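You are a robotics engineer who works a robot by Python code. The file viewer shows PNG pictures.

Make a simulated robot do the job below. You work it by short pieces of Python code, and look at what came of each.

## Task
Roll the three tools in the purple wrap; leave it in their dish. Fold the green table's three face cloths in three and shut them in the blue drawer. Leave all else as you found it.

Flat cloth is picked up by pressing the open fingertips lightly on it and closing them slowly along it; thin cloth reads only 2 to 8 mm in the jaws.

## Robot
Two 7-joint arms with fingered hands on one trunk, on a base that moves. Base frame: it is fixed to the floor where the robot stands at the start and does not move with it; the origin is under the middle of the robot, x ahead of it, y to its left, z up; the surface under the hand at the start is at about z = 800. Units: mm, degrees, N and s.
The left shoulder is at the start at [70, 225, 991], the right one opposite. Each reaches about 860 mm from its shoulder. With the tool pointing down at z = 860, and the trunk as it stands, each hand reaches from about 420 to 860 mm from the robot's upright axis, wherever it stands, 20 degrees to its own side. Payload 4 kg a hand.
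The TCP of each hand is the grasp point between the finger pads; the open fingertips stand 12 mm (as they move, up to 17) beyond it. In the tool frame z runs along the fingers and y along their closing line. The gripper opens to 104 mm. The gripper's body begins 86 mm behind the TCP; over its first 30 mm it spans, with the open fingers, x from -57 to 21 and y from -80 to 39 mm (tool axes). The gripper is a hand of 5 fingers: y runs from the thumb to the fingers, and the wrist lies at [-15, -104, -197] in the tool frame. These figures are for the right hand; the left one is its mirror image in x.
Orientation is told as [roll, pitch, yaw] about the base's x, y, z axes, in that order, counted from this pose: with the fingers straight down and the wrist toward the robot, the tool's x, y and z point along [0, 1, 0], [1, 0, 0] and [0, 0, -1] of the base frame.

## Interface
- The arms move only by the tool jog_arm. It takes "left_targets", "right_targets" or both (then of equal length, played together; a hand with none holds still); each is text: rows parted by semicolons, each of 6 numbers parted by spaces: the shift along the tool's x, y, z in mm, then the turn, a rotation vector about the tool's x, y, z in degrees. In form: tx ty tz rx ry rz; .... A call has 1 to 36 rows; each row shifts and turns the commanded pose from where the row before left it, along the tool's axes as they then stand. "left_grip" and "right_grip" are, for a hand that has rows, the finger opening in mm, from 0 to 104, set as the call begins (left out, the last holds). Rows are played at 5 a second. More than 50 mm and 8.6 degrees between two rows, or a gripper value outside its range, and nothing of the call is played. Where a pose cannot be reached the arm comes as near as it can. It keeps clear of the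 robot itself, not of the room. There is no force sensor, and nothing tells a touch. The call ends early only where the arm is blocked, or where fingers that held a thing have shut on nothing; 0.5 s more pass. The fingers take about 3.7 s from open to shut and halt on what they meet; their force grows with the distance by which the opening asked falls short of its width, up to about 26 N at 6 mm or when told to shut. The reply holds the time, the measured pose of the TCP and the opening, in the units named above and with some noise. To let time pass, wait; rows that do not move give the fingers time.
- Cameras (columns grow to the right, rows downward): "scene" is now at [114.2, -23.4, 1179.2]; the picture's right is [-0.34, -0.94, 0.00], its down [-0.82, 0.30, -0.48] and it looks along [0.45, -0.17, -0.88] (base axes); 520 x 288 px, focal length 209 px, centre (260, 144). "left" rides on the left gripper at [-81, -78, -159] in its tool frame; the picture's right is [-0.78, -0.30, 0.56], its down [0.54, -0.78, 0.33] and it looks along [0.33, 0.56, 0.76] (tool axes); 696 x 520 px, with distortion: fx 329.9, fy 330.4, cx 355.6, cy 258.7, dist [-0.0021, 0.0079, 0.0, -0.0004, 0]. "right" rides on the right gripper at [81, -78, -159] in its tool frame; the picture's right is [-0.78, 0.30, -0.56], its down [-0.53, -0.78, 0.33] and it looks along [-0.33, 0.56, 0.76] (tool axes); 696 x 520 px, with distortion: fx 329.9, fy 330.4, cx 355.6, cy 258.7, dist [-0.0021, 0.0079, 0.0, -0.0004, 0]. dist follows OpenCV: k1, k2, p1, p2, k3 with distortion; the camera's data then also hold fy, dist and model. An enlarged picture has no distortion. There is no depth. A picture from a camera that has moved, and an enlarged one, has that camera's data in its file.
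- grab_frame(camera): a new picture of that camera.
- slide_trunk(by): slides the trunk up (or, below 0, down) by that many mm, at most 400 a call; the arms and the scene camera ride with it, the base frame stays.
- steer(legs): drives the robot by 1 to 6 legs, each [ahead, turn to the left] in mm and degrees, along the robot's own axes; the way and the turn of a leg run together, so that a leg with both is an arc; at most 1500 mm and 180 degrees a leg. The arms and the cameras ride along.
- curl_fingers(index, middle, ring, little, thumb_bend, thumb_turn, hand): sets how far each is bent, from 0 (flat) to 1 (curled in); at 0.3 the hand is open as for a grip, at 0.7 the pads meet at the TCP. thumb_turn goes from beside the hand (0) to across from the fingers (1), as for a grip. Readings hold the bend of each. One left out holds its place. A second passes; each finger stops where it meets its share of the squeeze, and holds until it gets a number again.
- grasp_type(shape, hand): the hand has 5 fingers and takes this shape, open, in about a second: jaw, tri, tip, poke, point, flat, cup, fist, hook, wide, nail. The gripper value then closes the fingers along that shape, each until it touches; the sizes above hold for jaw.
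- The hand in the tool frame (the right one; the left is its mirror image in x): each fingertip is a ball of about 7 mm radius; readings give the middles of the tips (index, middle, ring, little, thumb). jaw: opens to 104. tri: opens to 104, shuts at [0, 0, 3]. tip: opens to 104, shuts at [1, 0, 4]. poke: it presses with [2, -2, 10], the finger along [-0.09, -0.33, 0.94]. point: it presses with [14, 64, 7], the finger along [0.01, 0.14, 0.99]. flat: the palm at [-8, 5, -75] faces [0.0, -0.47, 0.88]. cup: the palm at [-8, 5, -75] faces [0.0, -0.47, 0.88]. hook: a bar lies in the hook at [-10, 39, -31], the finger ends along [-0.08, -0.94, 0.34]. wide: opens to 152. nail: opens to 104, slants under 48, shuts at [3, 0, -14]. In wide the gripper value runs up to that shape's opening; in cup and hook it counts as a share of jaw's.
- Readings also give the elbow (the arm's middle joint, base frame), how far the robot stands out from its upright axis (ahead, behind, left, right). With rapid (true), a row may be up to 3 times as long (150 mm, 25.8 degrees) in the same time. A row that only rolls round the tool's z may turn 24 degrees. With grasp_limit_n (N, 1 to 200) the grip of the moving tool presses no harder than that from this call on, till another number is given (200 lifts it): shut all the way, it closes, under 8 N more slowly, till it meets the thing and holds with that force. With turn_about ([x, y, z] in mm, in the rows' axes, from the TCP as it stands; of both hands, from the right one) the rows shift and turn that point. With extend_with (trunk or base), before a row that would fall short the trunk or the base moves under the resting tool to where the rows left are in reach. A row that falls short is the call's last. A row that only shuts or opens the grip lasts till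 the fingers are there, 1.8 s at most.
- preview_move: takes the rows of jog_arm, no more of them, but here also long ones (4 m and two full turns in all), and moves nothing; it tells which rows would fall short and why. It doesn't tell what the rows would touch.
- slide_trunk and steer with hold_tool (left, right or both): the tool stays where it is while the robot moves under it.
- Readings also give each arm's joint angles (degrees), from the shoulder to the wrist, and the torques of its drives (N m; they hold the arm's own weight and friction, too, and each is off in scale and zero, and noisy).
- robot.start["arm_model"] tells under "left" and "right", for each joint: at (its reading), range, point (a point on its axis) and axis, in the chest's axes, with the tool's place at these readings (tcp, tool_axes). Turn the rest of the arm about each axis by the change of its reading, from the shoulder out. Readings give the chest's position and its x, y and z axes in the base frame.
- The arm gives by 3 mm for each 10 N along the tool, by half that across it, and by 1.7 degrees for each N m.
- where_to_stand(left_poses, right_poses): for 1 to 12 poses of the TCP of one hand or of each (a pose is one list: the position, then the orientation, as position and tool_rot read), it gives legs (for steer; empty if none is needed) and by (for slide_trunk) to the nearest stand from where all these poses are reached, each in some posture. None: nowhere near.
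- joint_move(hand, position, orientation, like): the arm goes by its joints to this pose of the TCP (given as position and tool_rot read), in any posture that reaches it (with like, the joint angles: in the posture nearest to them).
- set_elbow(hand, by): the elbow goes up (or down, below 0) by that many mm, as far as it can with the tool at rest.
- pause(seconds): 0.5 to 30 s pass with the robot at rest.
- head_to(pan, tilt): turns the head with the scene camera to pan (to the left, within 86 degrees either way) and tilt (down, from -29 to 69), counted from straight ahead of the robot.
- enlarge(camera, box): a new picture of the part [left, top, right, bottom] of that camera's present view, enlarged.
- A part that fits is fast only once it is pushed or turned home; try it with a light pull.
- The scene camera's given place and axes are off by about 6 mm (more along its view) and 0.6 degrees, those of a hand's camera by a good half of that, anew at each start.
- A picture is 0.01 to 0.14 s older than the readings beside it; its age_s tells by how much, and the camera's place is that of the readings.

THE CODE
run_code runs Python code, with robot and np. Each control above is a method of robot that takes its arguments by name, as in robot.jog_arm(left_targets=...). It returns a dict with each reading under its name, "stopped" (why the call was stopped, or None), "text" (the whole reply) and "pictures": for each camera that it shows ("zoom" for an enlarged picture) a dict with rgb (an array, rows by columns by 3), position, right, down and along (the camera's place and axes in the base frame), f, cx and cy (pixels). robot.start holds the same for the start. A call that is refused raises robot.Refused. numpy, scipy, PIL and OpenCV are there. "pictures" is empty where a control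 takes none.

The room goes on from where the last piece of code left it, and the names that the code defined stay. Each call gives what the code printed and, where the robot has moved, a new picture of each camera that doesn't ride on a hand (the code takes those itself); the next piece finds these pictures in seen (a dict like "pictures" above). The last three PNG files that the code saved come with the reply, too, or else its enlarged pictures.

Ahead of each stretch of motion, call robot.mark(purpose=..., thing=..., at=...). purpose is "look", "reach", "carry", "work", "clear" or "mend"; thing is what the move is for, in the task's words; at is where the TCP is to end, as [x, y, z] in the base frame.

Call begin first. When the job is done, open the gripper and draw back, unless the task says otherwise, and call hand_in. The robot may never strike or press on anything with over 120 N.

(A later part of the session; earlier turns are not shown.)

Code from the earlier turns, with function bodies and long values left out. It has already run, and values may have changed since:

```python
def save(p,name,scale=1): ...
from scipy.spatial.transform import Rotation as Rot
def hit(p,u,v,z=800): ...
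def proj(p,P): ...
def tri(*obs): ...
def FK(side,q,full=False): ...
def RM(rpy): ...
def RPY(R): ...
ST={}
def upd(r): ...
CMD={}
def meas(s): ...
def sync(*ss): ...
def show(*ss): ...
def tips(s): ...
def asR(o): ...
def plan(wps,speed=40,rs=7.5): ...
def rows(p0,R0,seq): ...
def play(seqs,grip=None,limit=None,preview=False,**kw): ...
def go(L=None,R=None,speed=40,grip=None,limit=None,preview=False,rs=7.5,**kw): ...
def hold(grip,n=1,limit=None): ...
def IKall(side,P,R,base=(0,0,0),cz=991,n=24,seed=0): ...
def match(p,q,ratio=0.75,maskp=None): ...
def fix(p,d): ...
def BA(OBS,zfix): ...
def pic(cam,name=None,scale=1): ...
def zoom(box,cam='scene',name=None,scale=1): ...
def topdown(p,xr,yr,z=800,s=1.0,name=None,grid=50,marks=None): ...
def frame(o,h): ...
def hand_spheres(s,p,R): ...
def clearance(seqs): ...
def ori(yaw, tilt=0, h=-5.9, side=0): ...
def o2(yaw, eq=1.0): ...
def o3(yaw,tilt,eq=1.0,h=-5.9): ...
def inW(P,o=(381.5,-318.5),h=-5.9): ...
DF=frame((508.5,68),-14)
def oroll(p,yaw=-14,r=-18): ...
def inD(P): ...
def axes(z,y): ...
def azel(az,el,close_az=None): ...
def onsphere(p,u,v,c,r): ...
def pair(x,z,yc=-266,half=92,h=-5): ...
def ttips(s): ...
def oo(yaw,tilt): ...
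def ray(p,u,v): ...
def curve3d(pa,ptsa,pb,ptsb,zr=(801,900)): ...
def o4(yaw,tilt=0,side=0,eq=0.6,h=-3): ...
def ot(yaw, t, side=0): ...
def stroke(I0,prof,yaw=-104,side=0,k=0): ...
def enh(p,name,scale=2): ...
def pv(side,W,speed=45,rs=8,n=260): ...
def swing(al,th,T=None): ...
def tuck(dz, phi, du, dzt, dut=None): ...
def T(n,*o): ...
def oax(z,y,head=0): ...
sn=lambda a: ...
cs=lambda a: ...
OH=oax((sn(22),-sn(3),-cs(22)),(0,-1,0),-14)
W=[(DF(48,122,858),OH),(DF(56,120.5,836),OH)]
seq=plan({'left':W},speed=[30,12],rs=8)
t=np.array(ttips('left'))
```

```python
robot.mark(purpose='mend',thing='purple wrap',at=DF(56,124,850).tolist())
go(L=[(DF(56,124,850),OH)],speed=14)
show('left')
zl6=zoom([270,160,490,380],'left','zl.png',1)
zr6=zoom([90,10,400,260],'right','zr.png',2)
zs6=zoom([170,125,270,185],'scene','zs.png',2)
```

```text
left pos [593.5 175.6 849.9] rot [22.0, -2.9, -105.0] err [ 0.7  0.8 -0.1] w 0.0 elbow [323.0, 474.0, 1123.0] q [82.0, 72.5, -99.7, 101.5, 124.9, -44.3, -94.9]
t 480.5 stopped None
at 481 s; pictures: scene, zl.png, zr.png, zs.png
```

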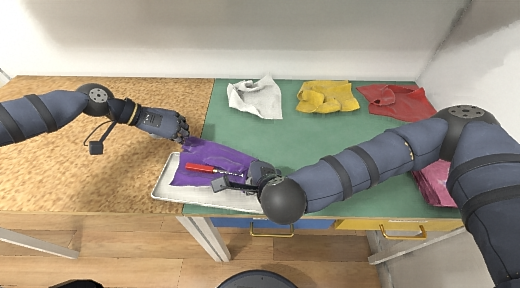

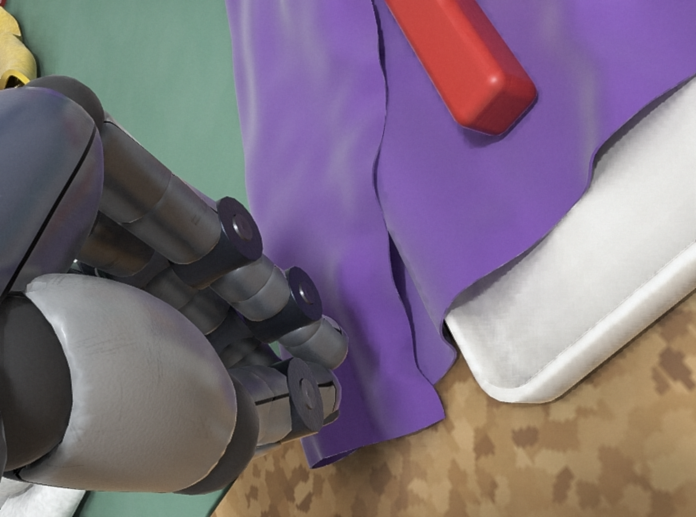

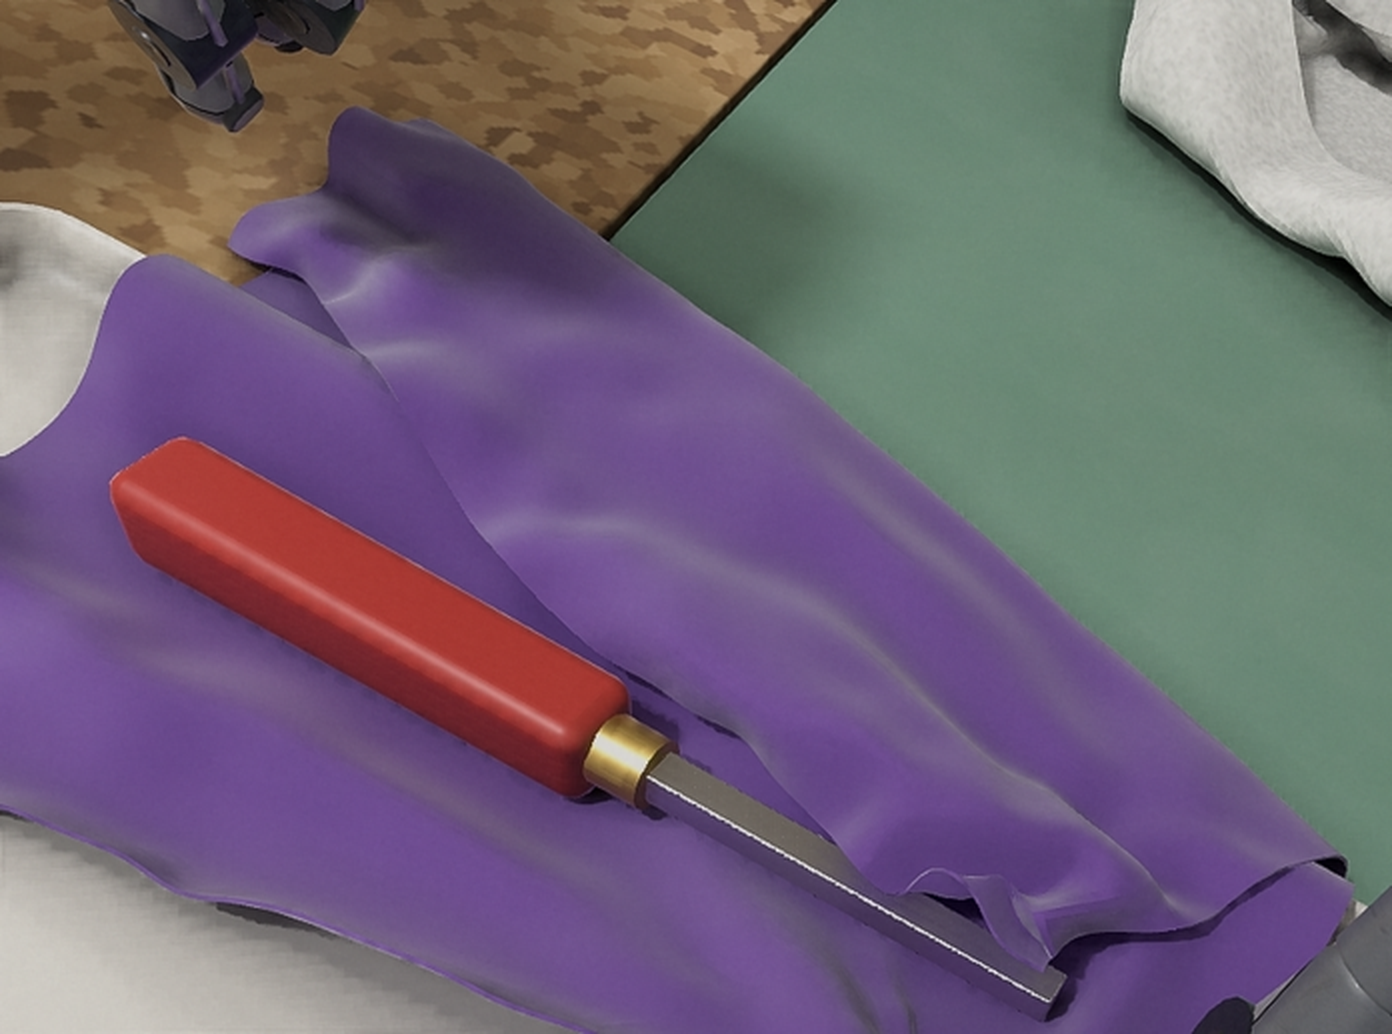

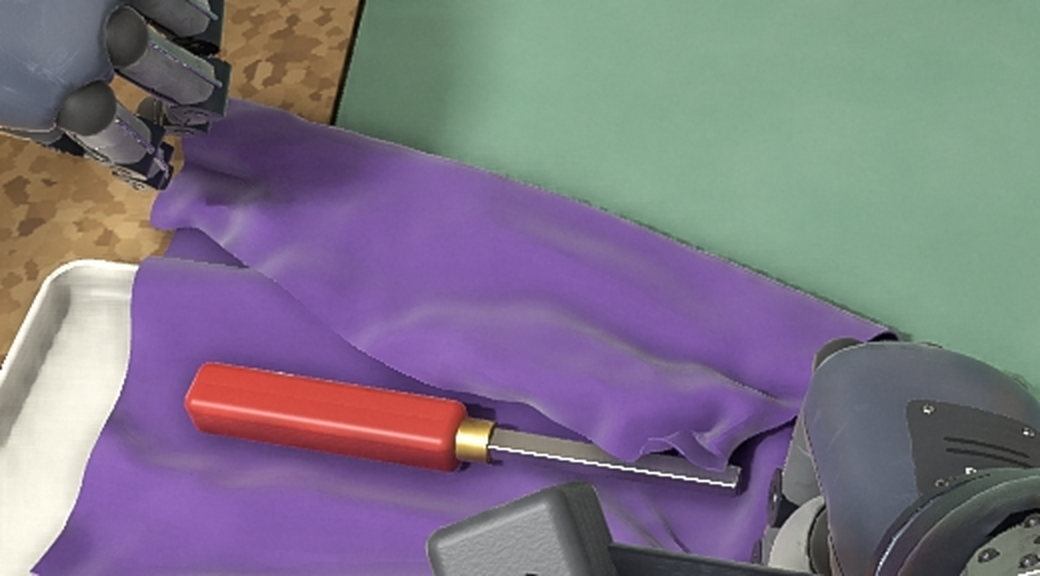

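```python
zl7=zoom([335,295,425,370],'left','zl.png',1)
zr7=zoom([130,20,230,95],'right','zr.png',1)
print(np.round(inD(zl7['position']),0),np.round(inD(zr7['position']),0))
print('bulge'); P=curve3d(zr6,[(245,264),(300,263),(360,287),(420,310),(470,360),(520,395),(570,435)],zs6,[(180,172),(215,157),(260,153),(300,168),(340,188),(380,202)])
print([np.round(inD(p),0) for p in P])
print('free edge'); P=curve3d(zr6,[(150,140),(185,180),(215,225),(240,262),(280,305),(320,340),(370,368),(410,415),(445,447),(470,435)],zs6,[(95,114),(122,133),(150,152),(180,175),(215,193),(268,203),(300,220),(320,229),(328,220),(345,219)])
print([np.round(inD(p),0) for p in P])
```

```text
[-76. 213. 962.] [-134.  -90. 1007.]
bulge
(245, 264) [538.1 107.3 815. ] 0.5
(300, 263) [542.6  89.8 820. ] 0.6
(360, 287) [554.3  71.9 807. ] 0.2
(420, 310) [535.9  45.1 825. ] 0.5
(470, 360) [527.9  23.5 818. ] 0.4
(520, 395) [505.3   3.8 835. ] 0.5
(570, 435) [496.6 -15.4 834.5] 0.2
[array([ 19.,  45., 815.]), array([ 28.,  29., 820.]), array([ 44.,  15., 807.]), array([ 32., -16., 825.]), array([ 30., -38., 818.]), array([ 12., -63., 835.]), array([  9., -84., 834.])]
free edge
(150, 140) [576.1 156.6 819. ] 0.1
(185, 180) [537.7 123.  842. ] 0.1
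(215, 225) [532.8 112.9 833. ] 0.1
(240, 262) [525.4 102.4 828.5] 0.1
(280, 305) [517.2  86.5 824.5] 0.1
(320, 340) [520.7  74.8 810. ] 0.6
(370, 368) [512.8  54.6 814. ] 0.4
(410, 415) [508.7  38.  801. ] 1.1
(445, 447) [500.   22.5 801. ] 0.2
(470, 435) [464.8  14.8 860.5] 0.0
[array([ 44., 102., 819.]), array([ 15.,  60., 842.]), array([ 13.,  49., 833.]), array([  8.,  37., 828.]), array([  4.,  20., 824.]), array([ 10.,  10., 810.]), array([  7., -12., 814.]), array([  7., -29., 801.]), array([  3., -46., 801.]), array([-30., -62., 860.])]
at 481 s; pictures: zl.png, zr.png
```

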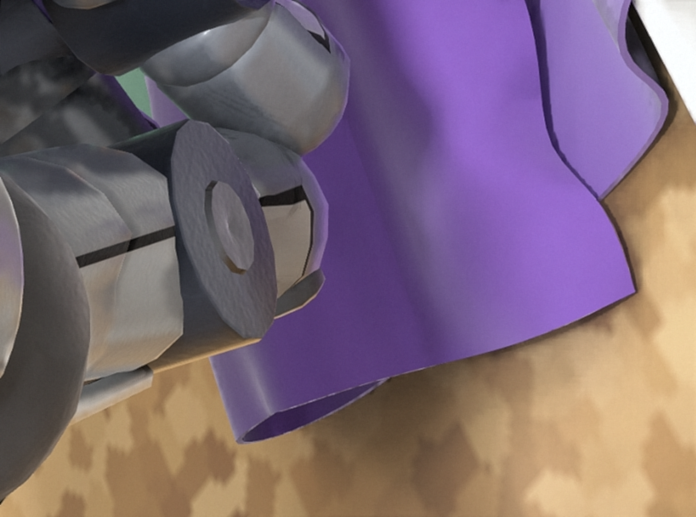

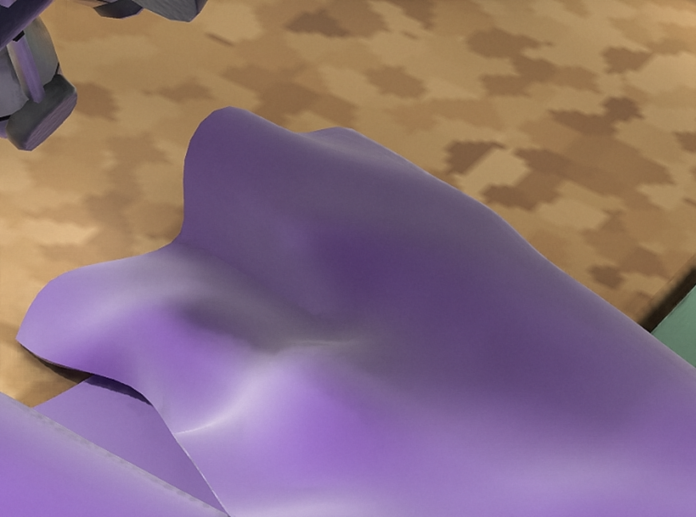

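```python
T('corner',(zl7,636,292),(zr7,17,340))
P=curve3d(zr7,[(30,305),(60,274),(110,262),(170,243),(183,200),(187,145),(205,118),(230,107),(300,132),(345,127)],zl7,[(636,292),(560,322),(480,352),(390,377),(330,393),(280,410),(252,427),(240,441),(255,442)],zr=(795,850))
print([np.round(inD(p),0) for p in P])
T('edge bump',(zl7,548,140),(zr7,178,434))
T('edge/bottom',(zl7,600,197),(zr7,90,375))
```

```text
corner [600.4 185.3 800.7] [0.8, 0.8] [ 60.8 136.  800.7]
(30, 305) [603.1 184.9 803. ] 3.6
(60, 274) [607.1 183.  805.5] 2.8
(110, 262) [613.1 180.3 805. ] 3.0
(170, 243) [619.8 176.4 805.5] 1.3
(183, 200) [623.1 175.6 809.5] 3.0
(187, 145) [625.7 175.3 815. ] 3.8
(205, 118) [628.3 174.  817.5] 1.2
(230, 107) [631.4 172.5 818. ] 1.3
(300, 132) [637.8 167.7 814. ] 0.3
(345, 127) [643.7 165.  813. ] 0.3
[array([ 64., 136., 803.]), array([ 68., 135., 806.]), array([ 74., 134., 805.]), array([ 82., 132., 806.]), array([ 85., 132., 810.]), array([ 88., 132., 815.]), array([ 91., 132., 818.]), array([ 94., 131., 818.]), array([101., 128., 814.]), array([108., 127., 813.])]
edge bump [598.8 166.  798.7] [1.9, 1.9] [ 63.9 116.9 798.7]
edge/bottom [597.7 175.8 801.2] [0.3, 0.3] [ 60.5 126.2 801.2]
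at 481 s; pictures: none, as the robot has not moved
```

```python
OS=oax((sn(20),-sn(2),-cs(20)),(0,-1,0),-14)
robot.mark(purpose='work',thing='purple wrap',at=DF(54,62,831).tolist())
seq=plan({'left':[(DF(54,75,846),OS),(DF(54,62,838),OS),(DF(54,62,831.5),OS)]},speed=[25,10,4]); print(clearance(seq))
play(seq,grip={'left':42})
show('left'); print([np.round(inD(t),1) for t in tips('left')])
zl5=zoom([270,160,490,380],'left','zl.png',1)
```

```text
[153, 136, 125, 120, 119, 119]
left pos [576.6 115.7 831.6] rot [20.0, -2.0, -105.0] err [0.7 0.6 0.1] w 41.0 elbow [356.0, 453.0, 1121.0] q [84.9, 65.8, -105.7, 106.1, 116.6, -37.2, -81.6]
t 482.1 stopped None
[array([ 50.1,  34.6, 826.8]), array([ 65.4,  34.2, 832.7]), array([ 80.3,  34.1, 842.3]), array([ 89.3,  32.8, 858.6]), array([ 56.2,  91.2, 827.9])]
at 482 s; pictures: scene, zl.png
```

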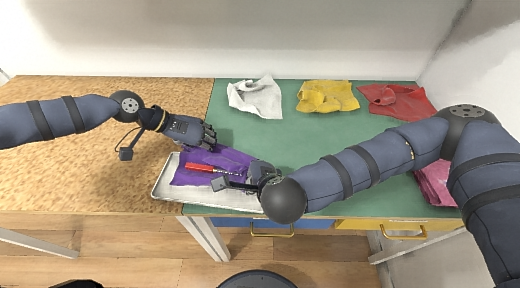

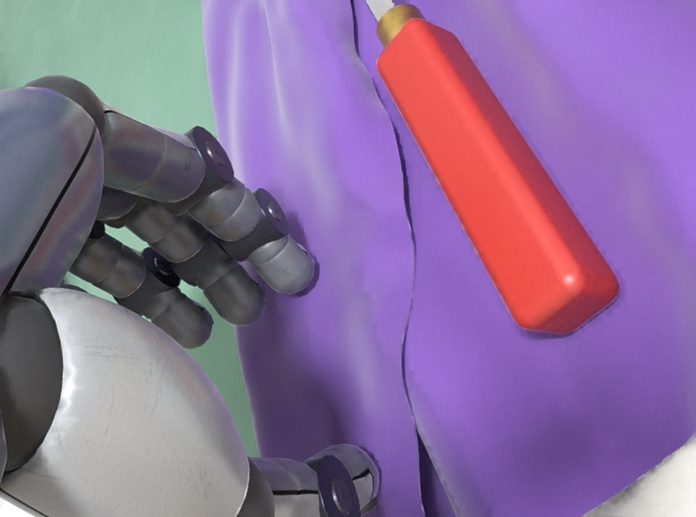

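```python
OS=oax((sn(20),-sn(3),-cs(20)),(0,-1,0),-14)
go(L=[(DF(54,62,829.3),OS)],speed=3)
show('left'); print([np.round(inD(t),1) for t in tips('left')]); print(ST['left_joint torques'])
zl5=zoom([270,160,490,380],'left','zl.png',1)
```

```text
left pos [576.  115.5 831.1] rot [20.3, -2.7, -104.9] err [0.1 0.4 1.8] w 41.6 elbow [354.0, 454.0, 1120.0] q [84.1, 66.0, -105.2, 105.9, 117.6, -36.8, -82.8]
t 482.7 stopped None
[array([ 49.6,  34.1, 826.6]), array([ 64.9,  34. , 832.6]), array([ 79.7,  34. , 842.2]), array([ 88.7,  32.8, 858.6]), array([ 56.8,  91.9, 827.6])]
[8.32, 0.88, 6.95, 0.88, 0.34, 0.51, 0.11]
at 483 s; pictures: scene, zl.png
```

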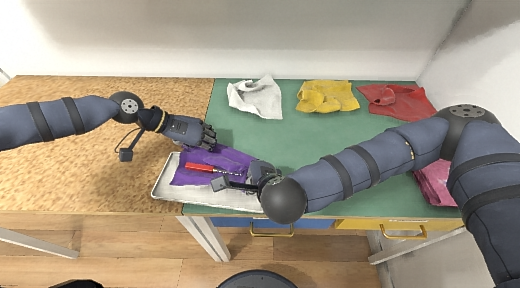

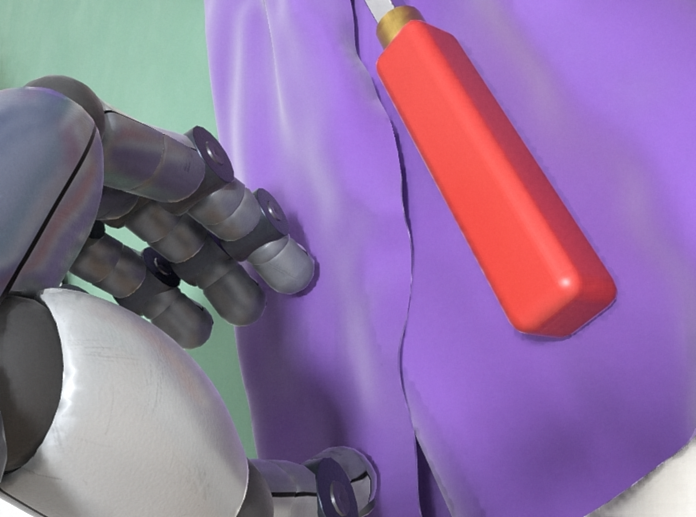

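```python
robot.mark(purpose='work',thing='purple wrap',at=DF(84,62,829.5).tolist())
go(L=[(DF(84,62,829.5),OS)],speed=6)
show('left'); print([np.round(inD(t),1) for t in tips('left')])
zl5=zoom([270,160,490,380],'left','zl.png',1)
zr6=zoom([90,10,400,260],'right','zr.png',1)
```

```text
left pos [603.9 107.8 832. ] rot [20.1, -3.1, -105.1] err [-1.1 -0.   2.5] w 40.7 elbow [372.0, 439.0, 1114.0] q [82.7, 62.0, -102.5, 99.5, 120.8, -39.2, -85.6]
t 484.3 stopped None
[array([ 78.6,  35. , 826.5]), array([ 93.7,  33.3, 833.6]), array([108.7,  33.3, 843.2]), array([117.6,  32.2, 859.6]), array([ 84.5,  91.1, 828. ])]
at 484 s; pictures: scene, zl.png, zr.png
```

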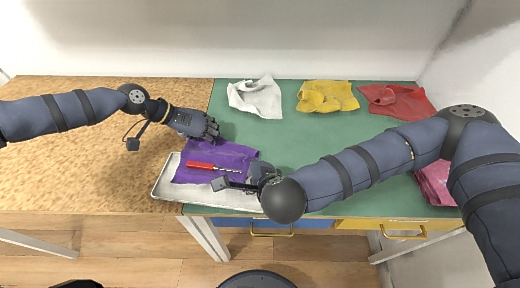

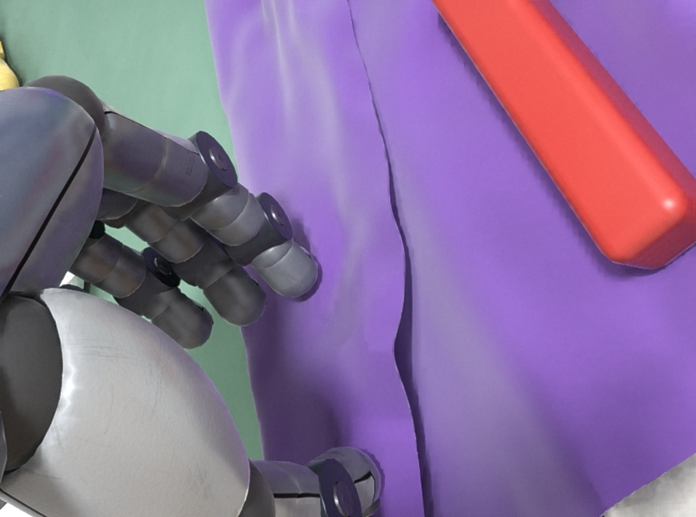

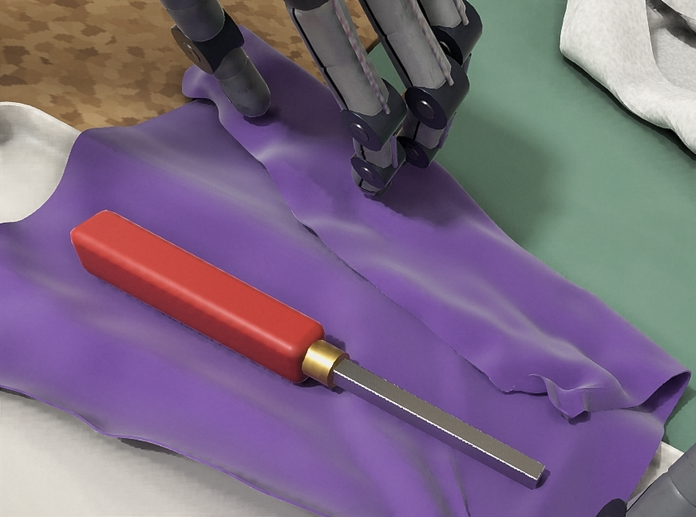

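```python
zl8=zoom([340,150,480,400],'left','zl.png',1)
zr8=zoom([150,30,290,170],'right','zr.png',1)
zs8=zoom([175,128,245,178],'scene','zs.png',2)
print(zl8['rgb'].shape,zr8['rgb'].shape,zs8['rgb'].shape)
print(np.round(inD(zl8['position']),0),np.round(inD(zr8['position']),0),np.round(inD(zs8['position']),0))
```

```text
(517, 696, 3) (517, 696, 3) (288, 520, 3)
[-45. 150. 948.] [-135.  -90. 1008.] [-295. -180. 1337.]
at 484 s; pictures: zl.png, zr.png, zs.png
```

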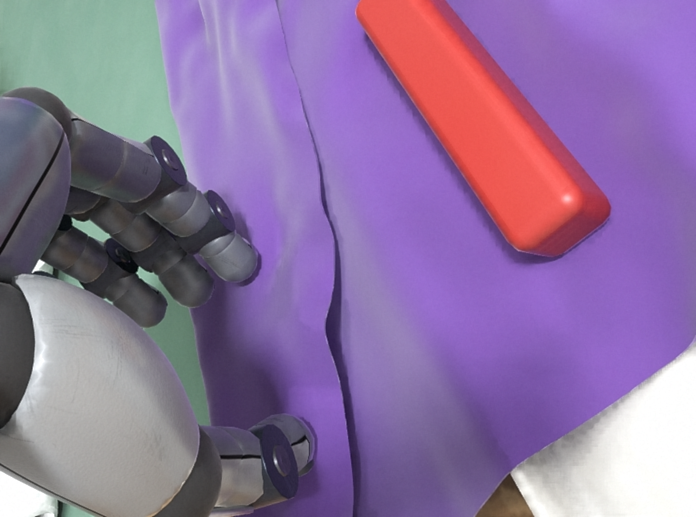

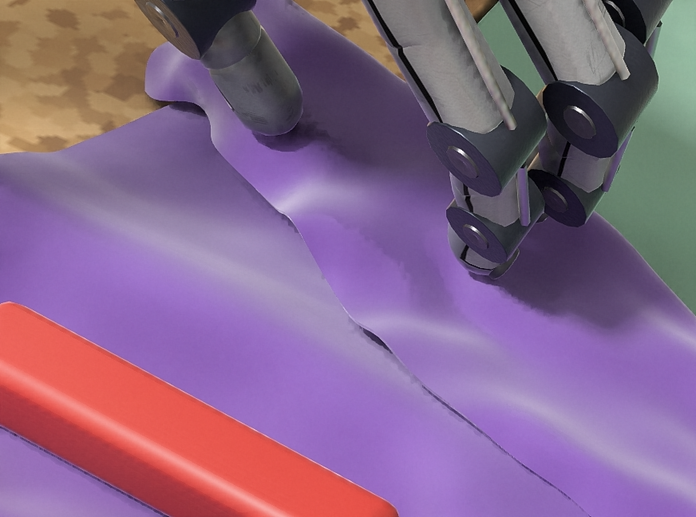

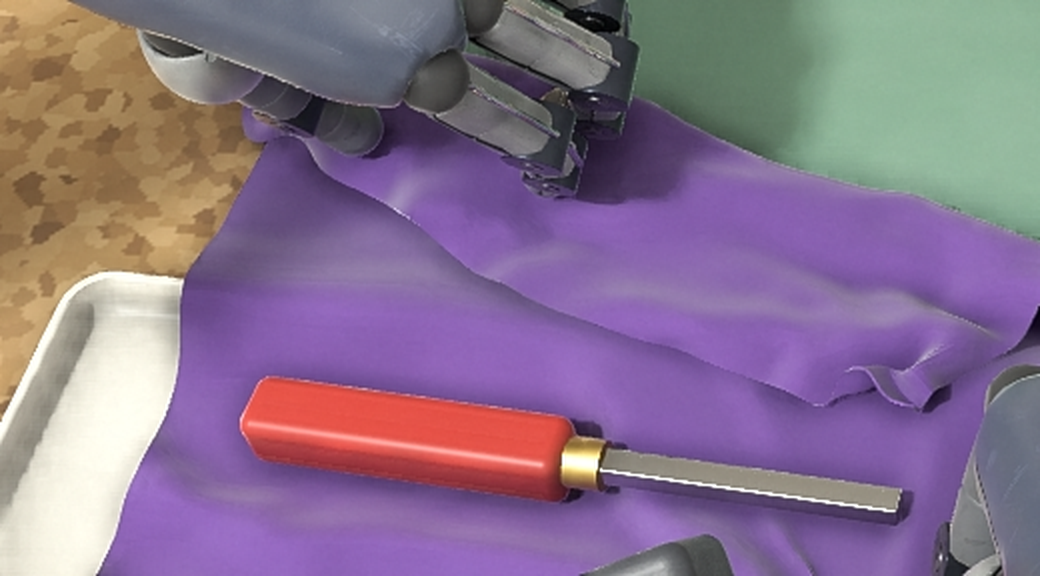

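```python
T('kink',(zl8,326,325),(zr8,285,213),(zs8,197,105))
P=curve3d(zr8,[(208,120),(213,147),(245,178),(285,213),(305,245),(330,290),(355,322),(385,342),(415,378),(480,432)],zl8,[(353,516),(350,450),(340,385),(326,325),(333,285),(333,230),(322,185),(305,115),(290,60),(277,0)],zr=(798,835))
print([np.round(inD(p),0) for p in P])
T('rim left',(zl8,512,470),(zs8,93,139))
T('red butt',(zl8,567,200),(zs8,122,213))
```

```text
kink [584.6 121.7 822.8] [0.6, 1.8, 2.3] [ 60.8  70.5 822.8]
(208, 120) [619.5 153.1 809.5] 0.9
(213, 147) [598.3 141.6 819.5] 0.3
(245, 178) [589.5 130.9 822. ] 0.2
(285, 213) [583.6 120.2 822. ] 0.5
(305, 245) [578.8 114.3 820. ] 0.6
(330, 290) [568.  104.8 820.5] 0.7
(355, 322) [546.3  91.  834.5] 1.1
(385, 342) [551.1  87.2 828. ] 0.1
(415, 378) [537.8  76.6 834.5] 5.5
(480, 432) [530.3  61.7 834.5] 5.9
[array([ 87., 110., 810.]), array([ 69.,  93., 820.]), array([ 63.,  81., 822.]), array([ 60.,  69., 822.]), array([ 57.,  62., 820.]), array([ 49.,  50., 820.]), array([ 31.,  32., 834.]), array([ 37.,  29., 828.]), array([ 26.,  15., 834.]), array([ 23.,  -1., 834.])]
rim left [570.1 177.5 818.8] [0.0, 0.0] [ 33.3 121.1 818.8]
red butt [521.  153.4 822.6] [1.2, 1.2] [ -8.5  85.9 822.6]
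at 484 s; pictures: none, as the robot has not moved
```

```python
def OT(t,lean=18): return oax((sn(lean),-sn(t),-cs(lean)),(0,-1,0),-14)
def thumb_at(u,v,z,R,w=36): return (DF(u,v,z)-R@np.array([0,-(w/2+7.5),3.0]),R)
W=[thumb_at(82,94,838,OT(8)),thumb_at(60,104,833,OT(17)),thumb_at(58,102,816,OT(17)),thumb_at(59,84,815.5,OT(17))]
robot.mark(purpose='reach',thing='purple wrap',at=W[-1][0].tolist())
seq=plan({'left':W},speed=[10,18,8,8]); print(clearance(seq))
play(seq,grip={'left':36})
show('left'); print([np.round(inD(t),1) for t in tips('left')])
zl5=zoom([290,200,470,380],'left','zl.png',1)
zr8=zoom([130,30,300,200],'right','zr.png',1)
```

```text
[139, 144, 147, 147, 146, 143, 137, 129]
STOPPED stopped in row 4 (left hand): the held thing left the tool; the commanded pose is now the measured one
left pos [585.9 130.7 842.3] rot [18.6, -13.9, -108.8] err [0. 0. 0.] w 35.5 elbow [347.0, 457.0, 1103.0] q [75.7, 66.9, -95.7, 95.3, 139.7, -48.2, -104.9]
t 485.7 stopped stopped in row 4 (left hand): the held thing left the tool; the commanded pose is now the measured one
[array([ 53.5,  54.1, 842.7]), array([ 69.4,  55.2, 848.4]), array([ 83.9,  54. , 856.7]), array([ 93.4,  55.2, 873.6]), array([ 62.3, 104.7, 833.2])]
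at 486 s; pictures: scene, zl.png, zr.png
```

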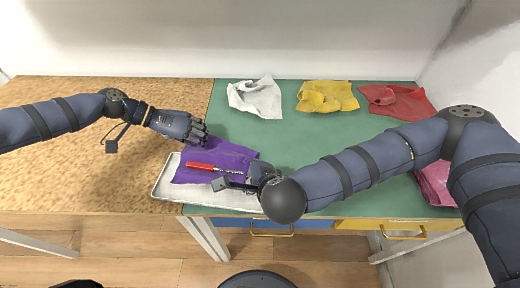

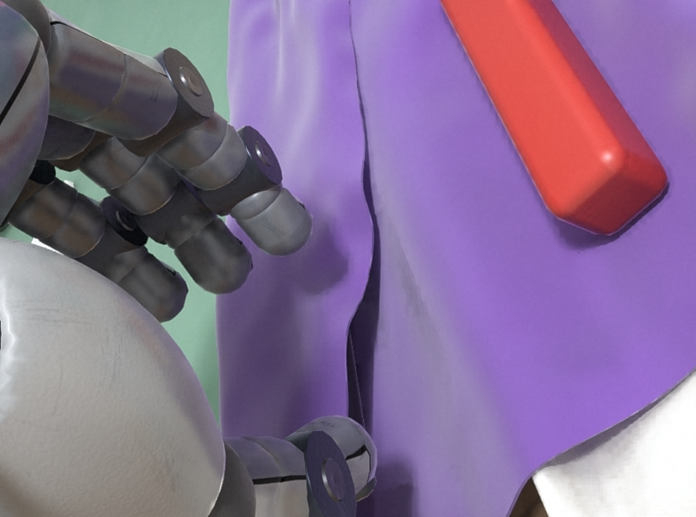

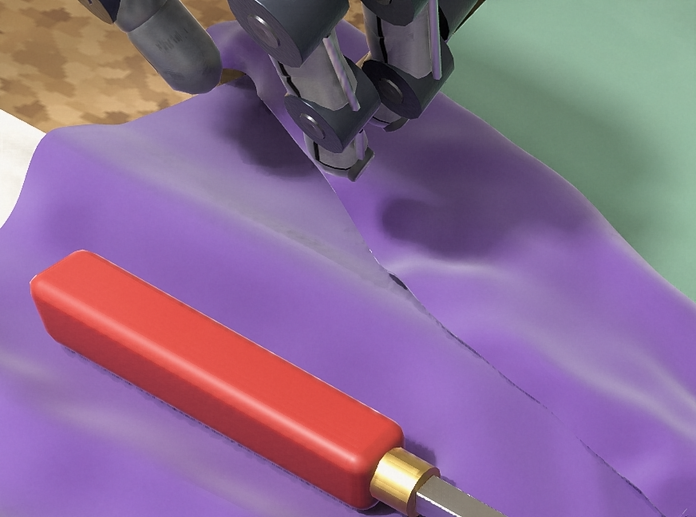

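```python
P=curve3d(zr8,[(258,92),(280,120),(310,158),(340,200),(365,245),(390,272),(410,292),(450,333)],zl5,[(348,420),(347,370),(350,325),(365,290),(373,255),(372,215),(365,170),(360,100),(352,40),(350,0)],zr=(805,830))
print([np.round(inD(p),0) for p in P])
for z in (815,817,819): print(z,np.round(inD(hit(zl5,352,340,z)),0),np.round(inD(hit(zl5,362,415,z)),0))
```

```text
(258, 92) [599.7 139.  827.5] 20.9
(280, 120) [601.  134.7 821. ] 5.7
(310, 158) [591.8 123.2 820.5] 0.3
(340, 200) [584.3 112.8 817.5] 0.6
(365, 245) [572.2 101.7 817. ] 0.3
(390, 272) [560.   90.8 822.5] 0.5
(410, 292) [553.7  83.6 824.5] 0.3
(450, 333) [540.1  69.3 829.5] 1.5
[array([ 71.,  91., 828.]), array([ 74.,  87., 821.]), array([ 68.,  74., 820.]), array([ 63.,  62., 818.]), array([ 54.,  48., 817.]), array([ 44.,  35., 822.]), array([ 40.,  26., 824.]), array([ 30.,   9., 830.])]
815 [ 71.  66. 815.] [ 74.  85. 815.]
817 [ 69.  68. 817.] [ 72.  86. 817.]
819 [ 67.  70. 819.] [ 70.  88. 819.]
at 486 s; pictures: none, as the robot has not moved
```

```python
W=[thumb_at(59,98,820,OT(20)),thumb_at(58.5,92,812,OT(20)),thumb_at(58.5,66,811.5,OT(20))]
robot.mark(purpose='reach',thing='purple wrap',at=W[-1][0].tolist())
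seq=plan({'left':W},speed=[10,6,8]); print(clearance(seq))
play(seq)
show('left'); print([np.round(inD(t),1) for t in tips('left')])
zl5=zoom([290,200,470,380],'left','zl.png',1)
zr8=zoom([130,30,300,200],'right','zr.png',1)
```

```text
[145, 142, 139, 135, 129, 122, 114]
left pos [572.3  96.9 822.6] rot [19.3, -17.9, -110.0] err [-0.   0.7  0.6] w 35.5 elbow [355.0, 448.0, 1084.0] q [70.0, 64.0, -93.6, 95.8, 143.0, -44.5, -108.9]
t 487.5 stopped None
[array([ 48. ,  18.3, 824.7]), array([ 63.9,  19.5, 830.4]), array([ 78.3,  18.6, 838.9]), array([ 87.9,  20.9, 855.7]), array([ 57.8,  67.9, 811.8])]
at 487 s; pictures: scene, zl.png, zr.png
```

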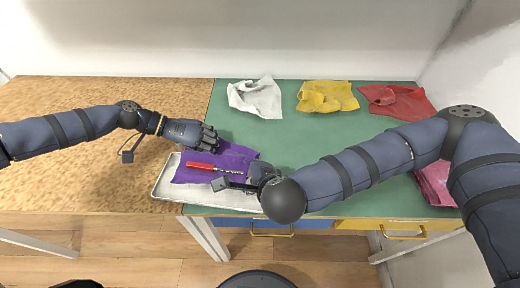

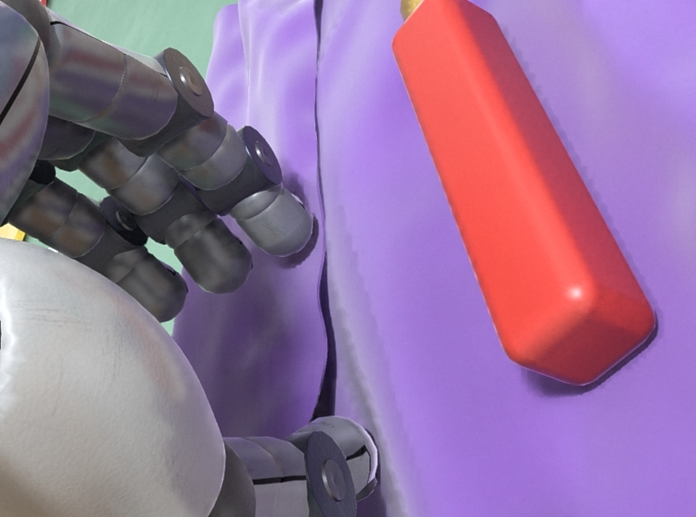

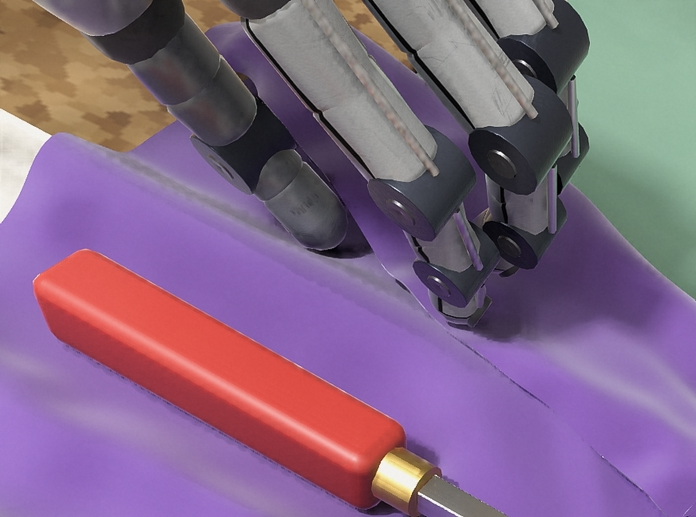

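```python
W=[thumb_at(60.5,50,811.5,OT(22)),thumb_at(61,38,813,OT(21)),thumb_at(62,32,822,OT(15))]
seq=plan({'left':W},speed=[7,6,6]); print(clearance(seq))
play(seq)
show('left'); print([np.round(inD(t),1) for t in tips('left')])
zl5=zoom([290,200,470,380],'left','zl.png',1)
zr8=zoom([170,60,340,230],'right','zr.png',1)
```

```text
[109, 104, 98, 93, 88, 84]
left pos [568.1  61.5 830.8] rot [18.4, -13.8, -108.6] err [ 0.3 -0.  -0. ] w 35.5 elbow [375.0, 434.0, 1098.0] q [77.4, 60.6, -100.0, 100.9, 134.4, -37.6, -95.9]
t 489.1 stopped None
[array([ 53.1, -17.4, 831.1]), array([ 68.9, -16.2, 836.8]), array([ 83.5, -17.4, 845. ]), array([ 93.1, -16.2, 861.9]), array([ 61.7,  33.3, 821.8])]
at 489 s; pictures: scene, zl.png, zr.png
```

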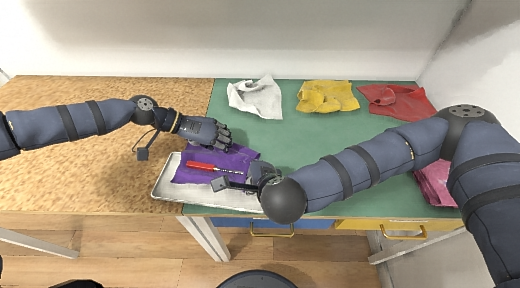

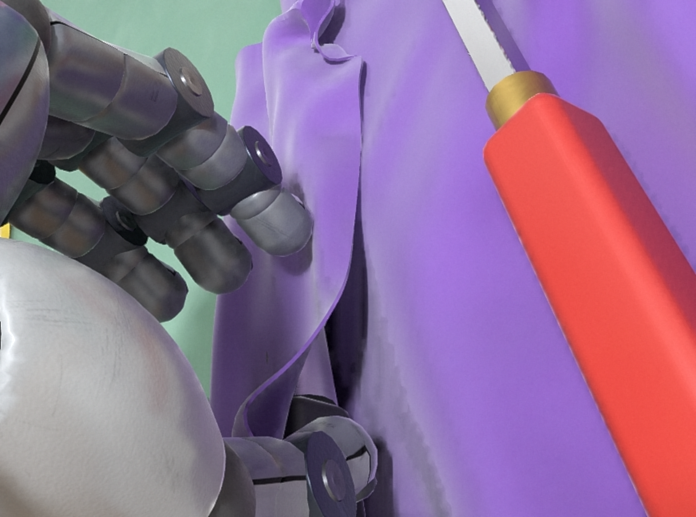

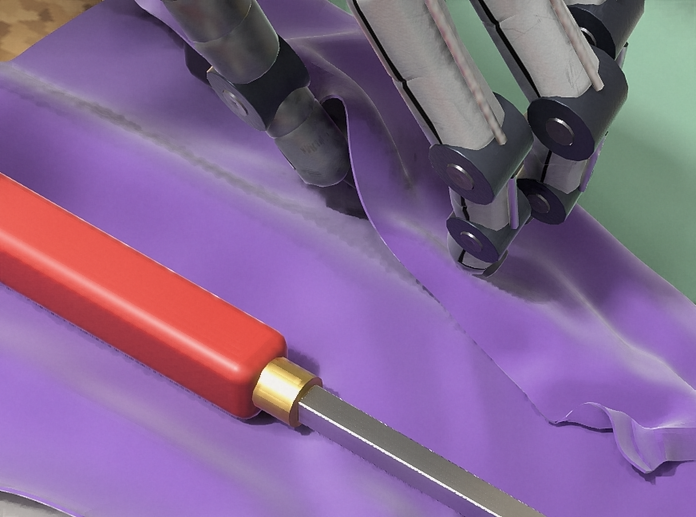

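```python
p0=CMD['left'][0]; OC=OT(10)
pc=DF(64,9,831.5)
seq=plan({'left':[(pc,OC)]},speed=2,rs=2)
seq['left']+= [seq['left'][-1]]*6
play(seq,grip={'left':0},limit=14)
show('left'); t=np.array(ttips('left')); print(np.linalg.norm(t[0]-t[4]).round(1))
zl5=zoom([290,200,470,380],'left','zl.png',1)
zr8=zoom([170,60,340,230],'right','zr.png',1)
```

```text
left pos [572.9  61.8 831.3] rot [18.5, -9.5, -107.0] err [ 0.1  0.6 -0.2] w 0.0 elbow [381.0, 430.0, 1110.0] q [81.7, 59.7, -103.8, 102.8, 126.9, -35.1, -87.4]
t 491.5 stopped None
10.7
at 492 s; pictures: scene, zl.png, zr.png
```

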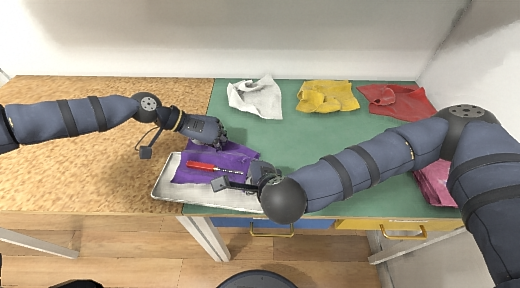

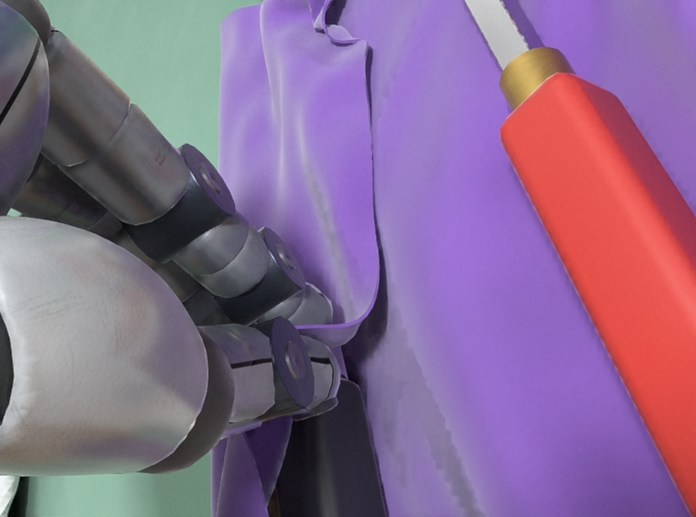

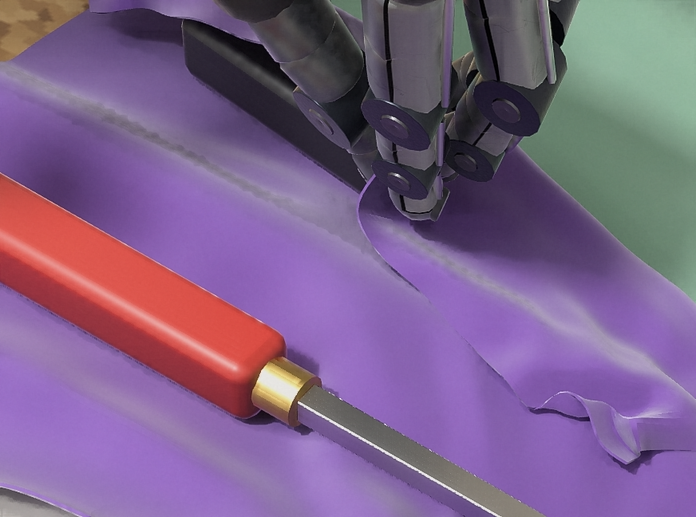

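```python
W=[(DF(78,12,856),o4(-90,0,8)),(DF(112,15,872),o4(-66,0,3)),(DF(150,16,853),o4(-42,0,0)),(DF(166,16,828),o4(-28,0,0))]
seq=plan({'left':W},speed=14,rs=7); print(clearance(seq)); pv('left',W)
robot.mark(purpose='work',thing='purple wrap',at=W[-1][0].tolist())
play(seq)
show('left')
zs8=zoom([160,105,290,195],'scene','zs.png',2)
pr=pic('right','r.png',2); pl=pic('left','l.png',1)
```

```text
[87, 91, 97, 104, 112, 114, 113, 113, 114, 118, 117, 110, 103, 97]
12 every row is in reach
left pos [673.9  43.6 828. ] rot [0.1, -0.7, -28.1] err [0.5 0.2 0. ] w 0.0 elbow [447.0, 348.0, 1160.0] q [96.6, 41.2, -120.2, 97.6, 55.6, -37.5, 59.9]
t 495.1 stopped None
at 496 s; pictures: scene, zs.png, r.png, l.png
```

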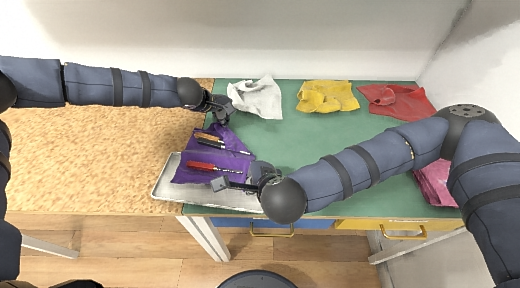

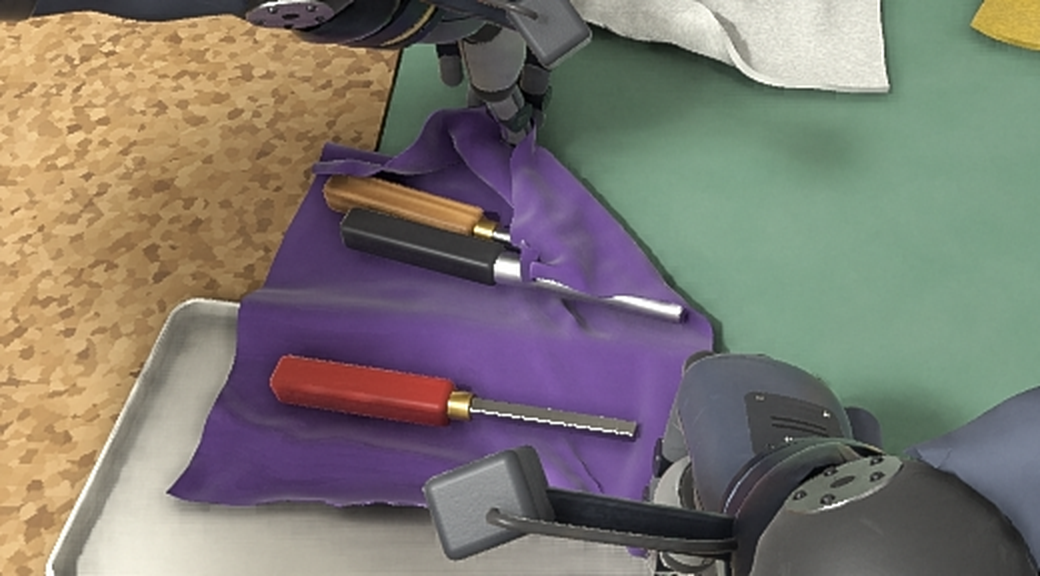

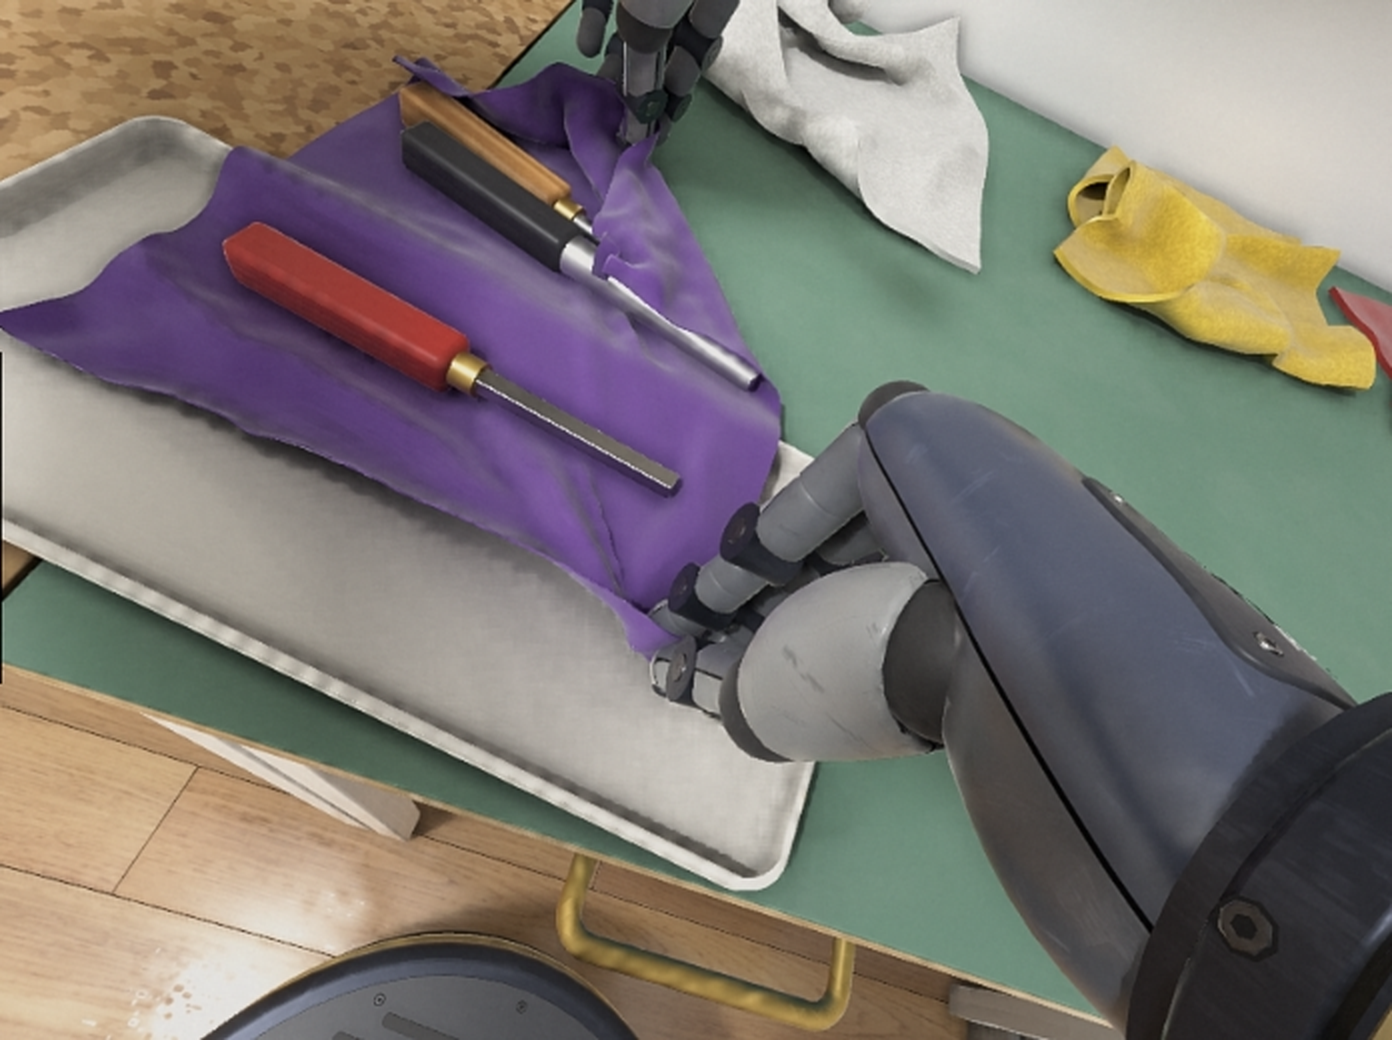

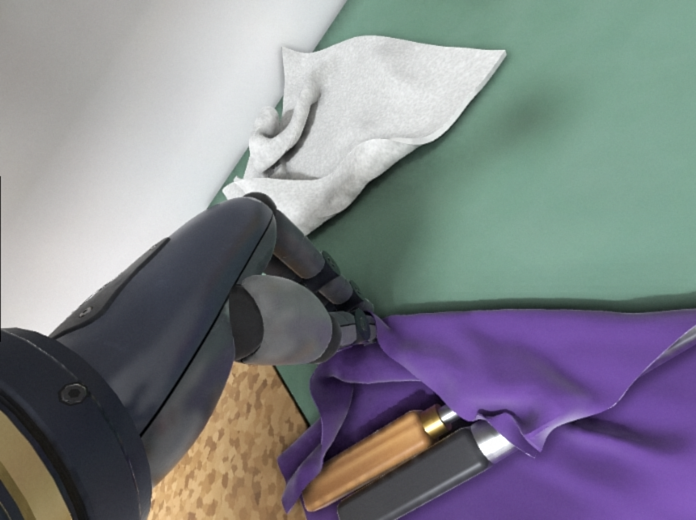

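```python
zr9=zoom([180,10,410,230],'right','zr.png',2)
zl9=zoom([260,290,696,520],'left','zl.png',2)
zs9=zoom([180,118,260,163],'scene','zs.png',2)
print(zr9['rgb'].shape,zl9['rgb'].shape,zs9['rgb'].shape)
```

```text
(517, 696, 3) (517, 696, 3) (288, 520, 3)
at 501 s; pictures: zr.png, zl.png, zs.png
```

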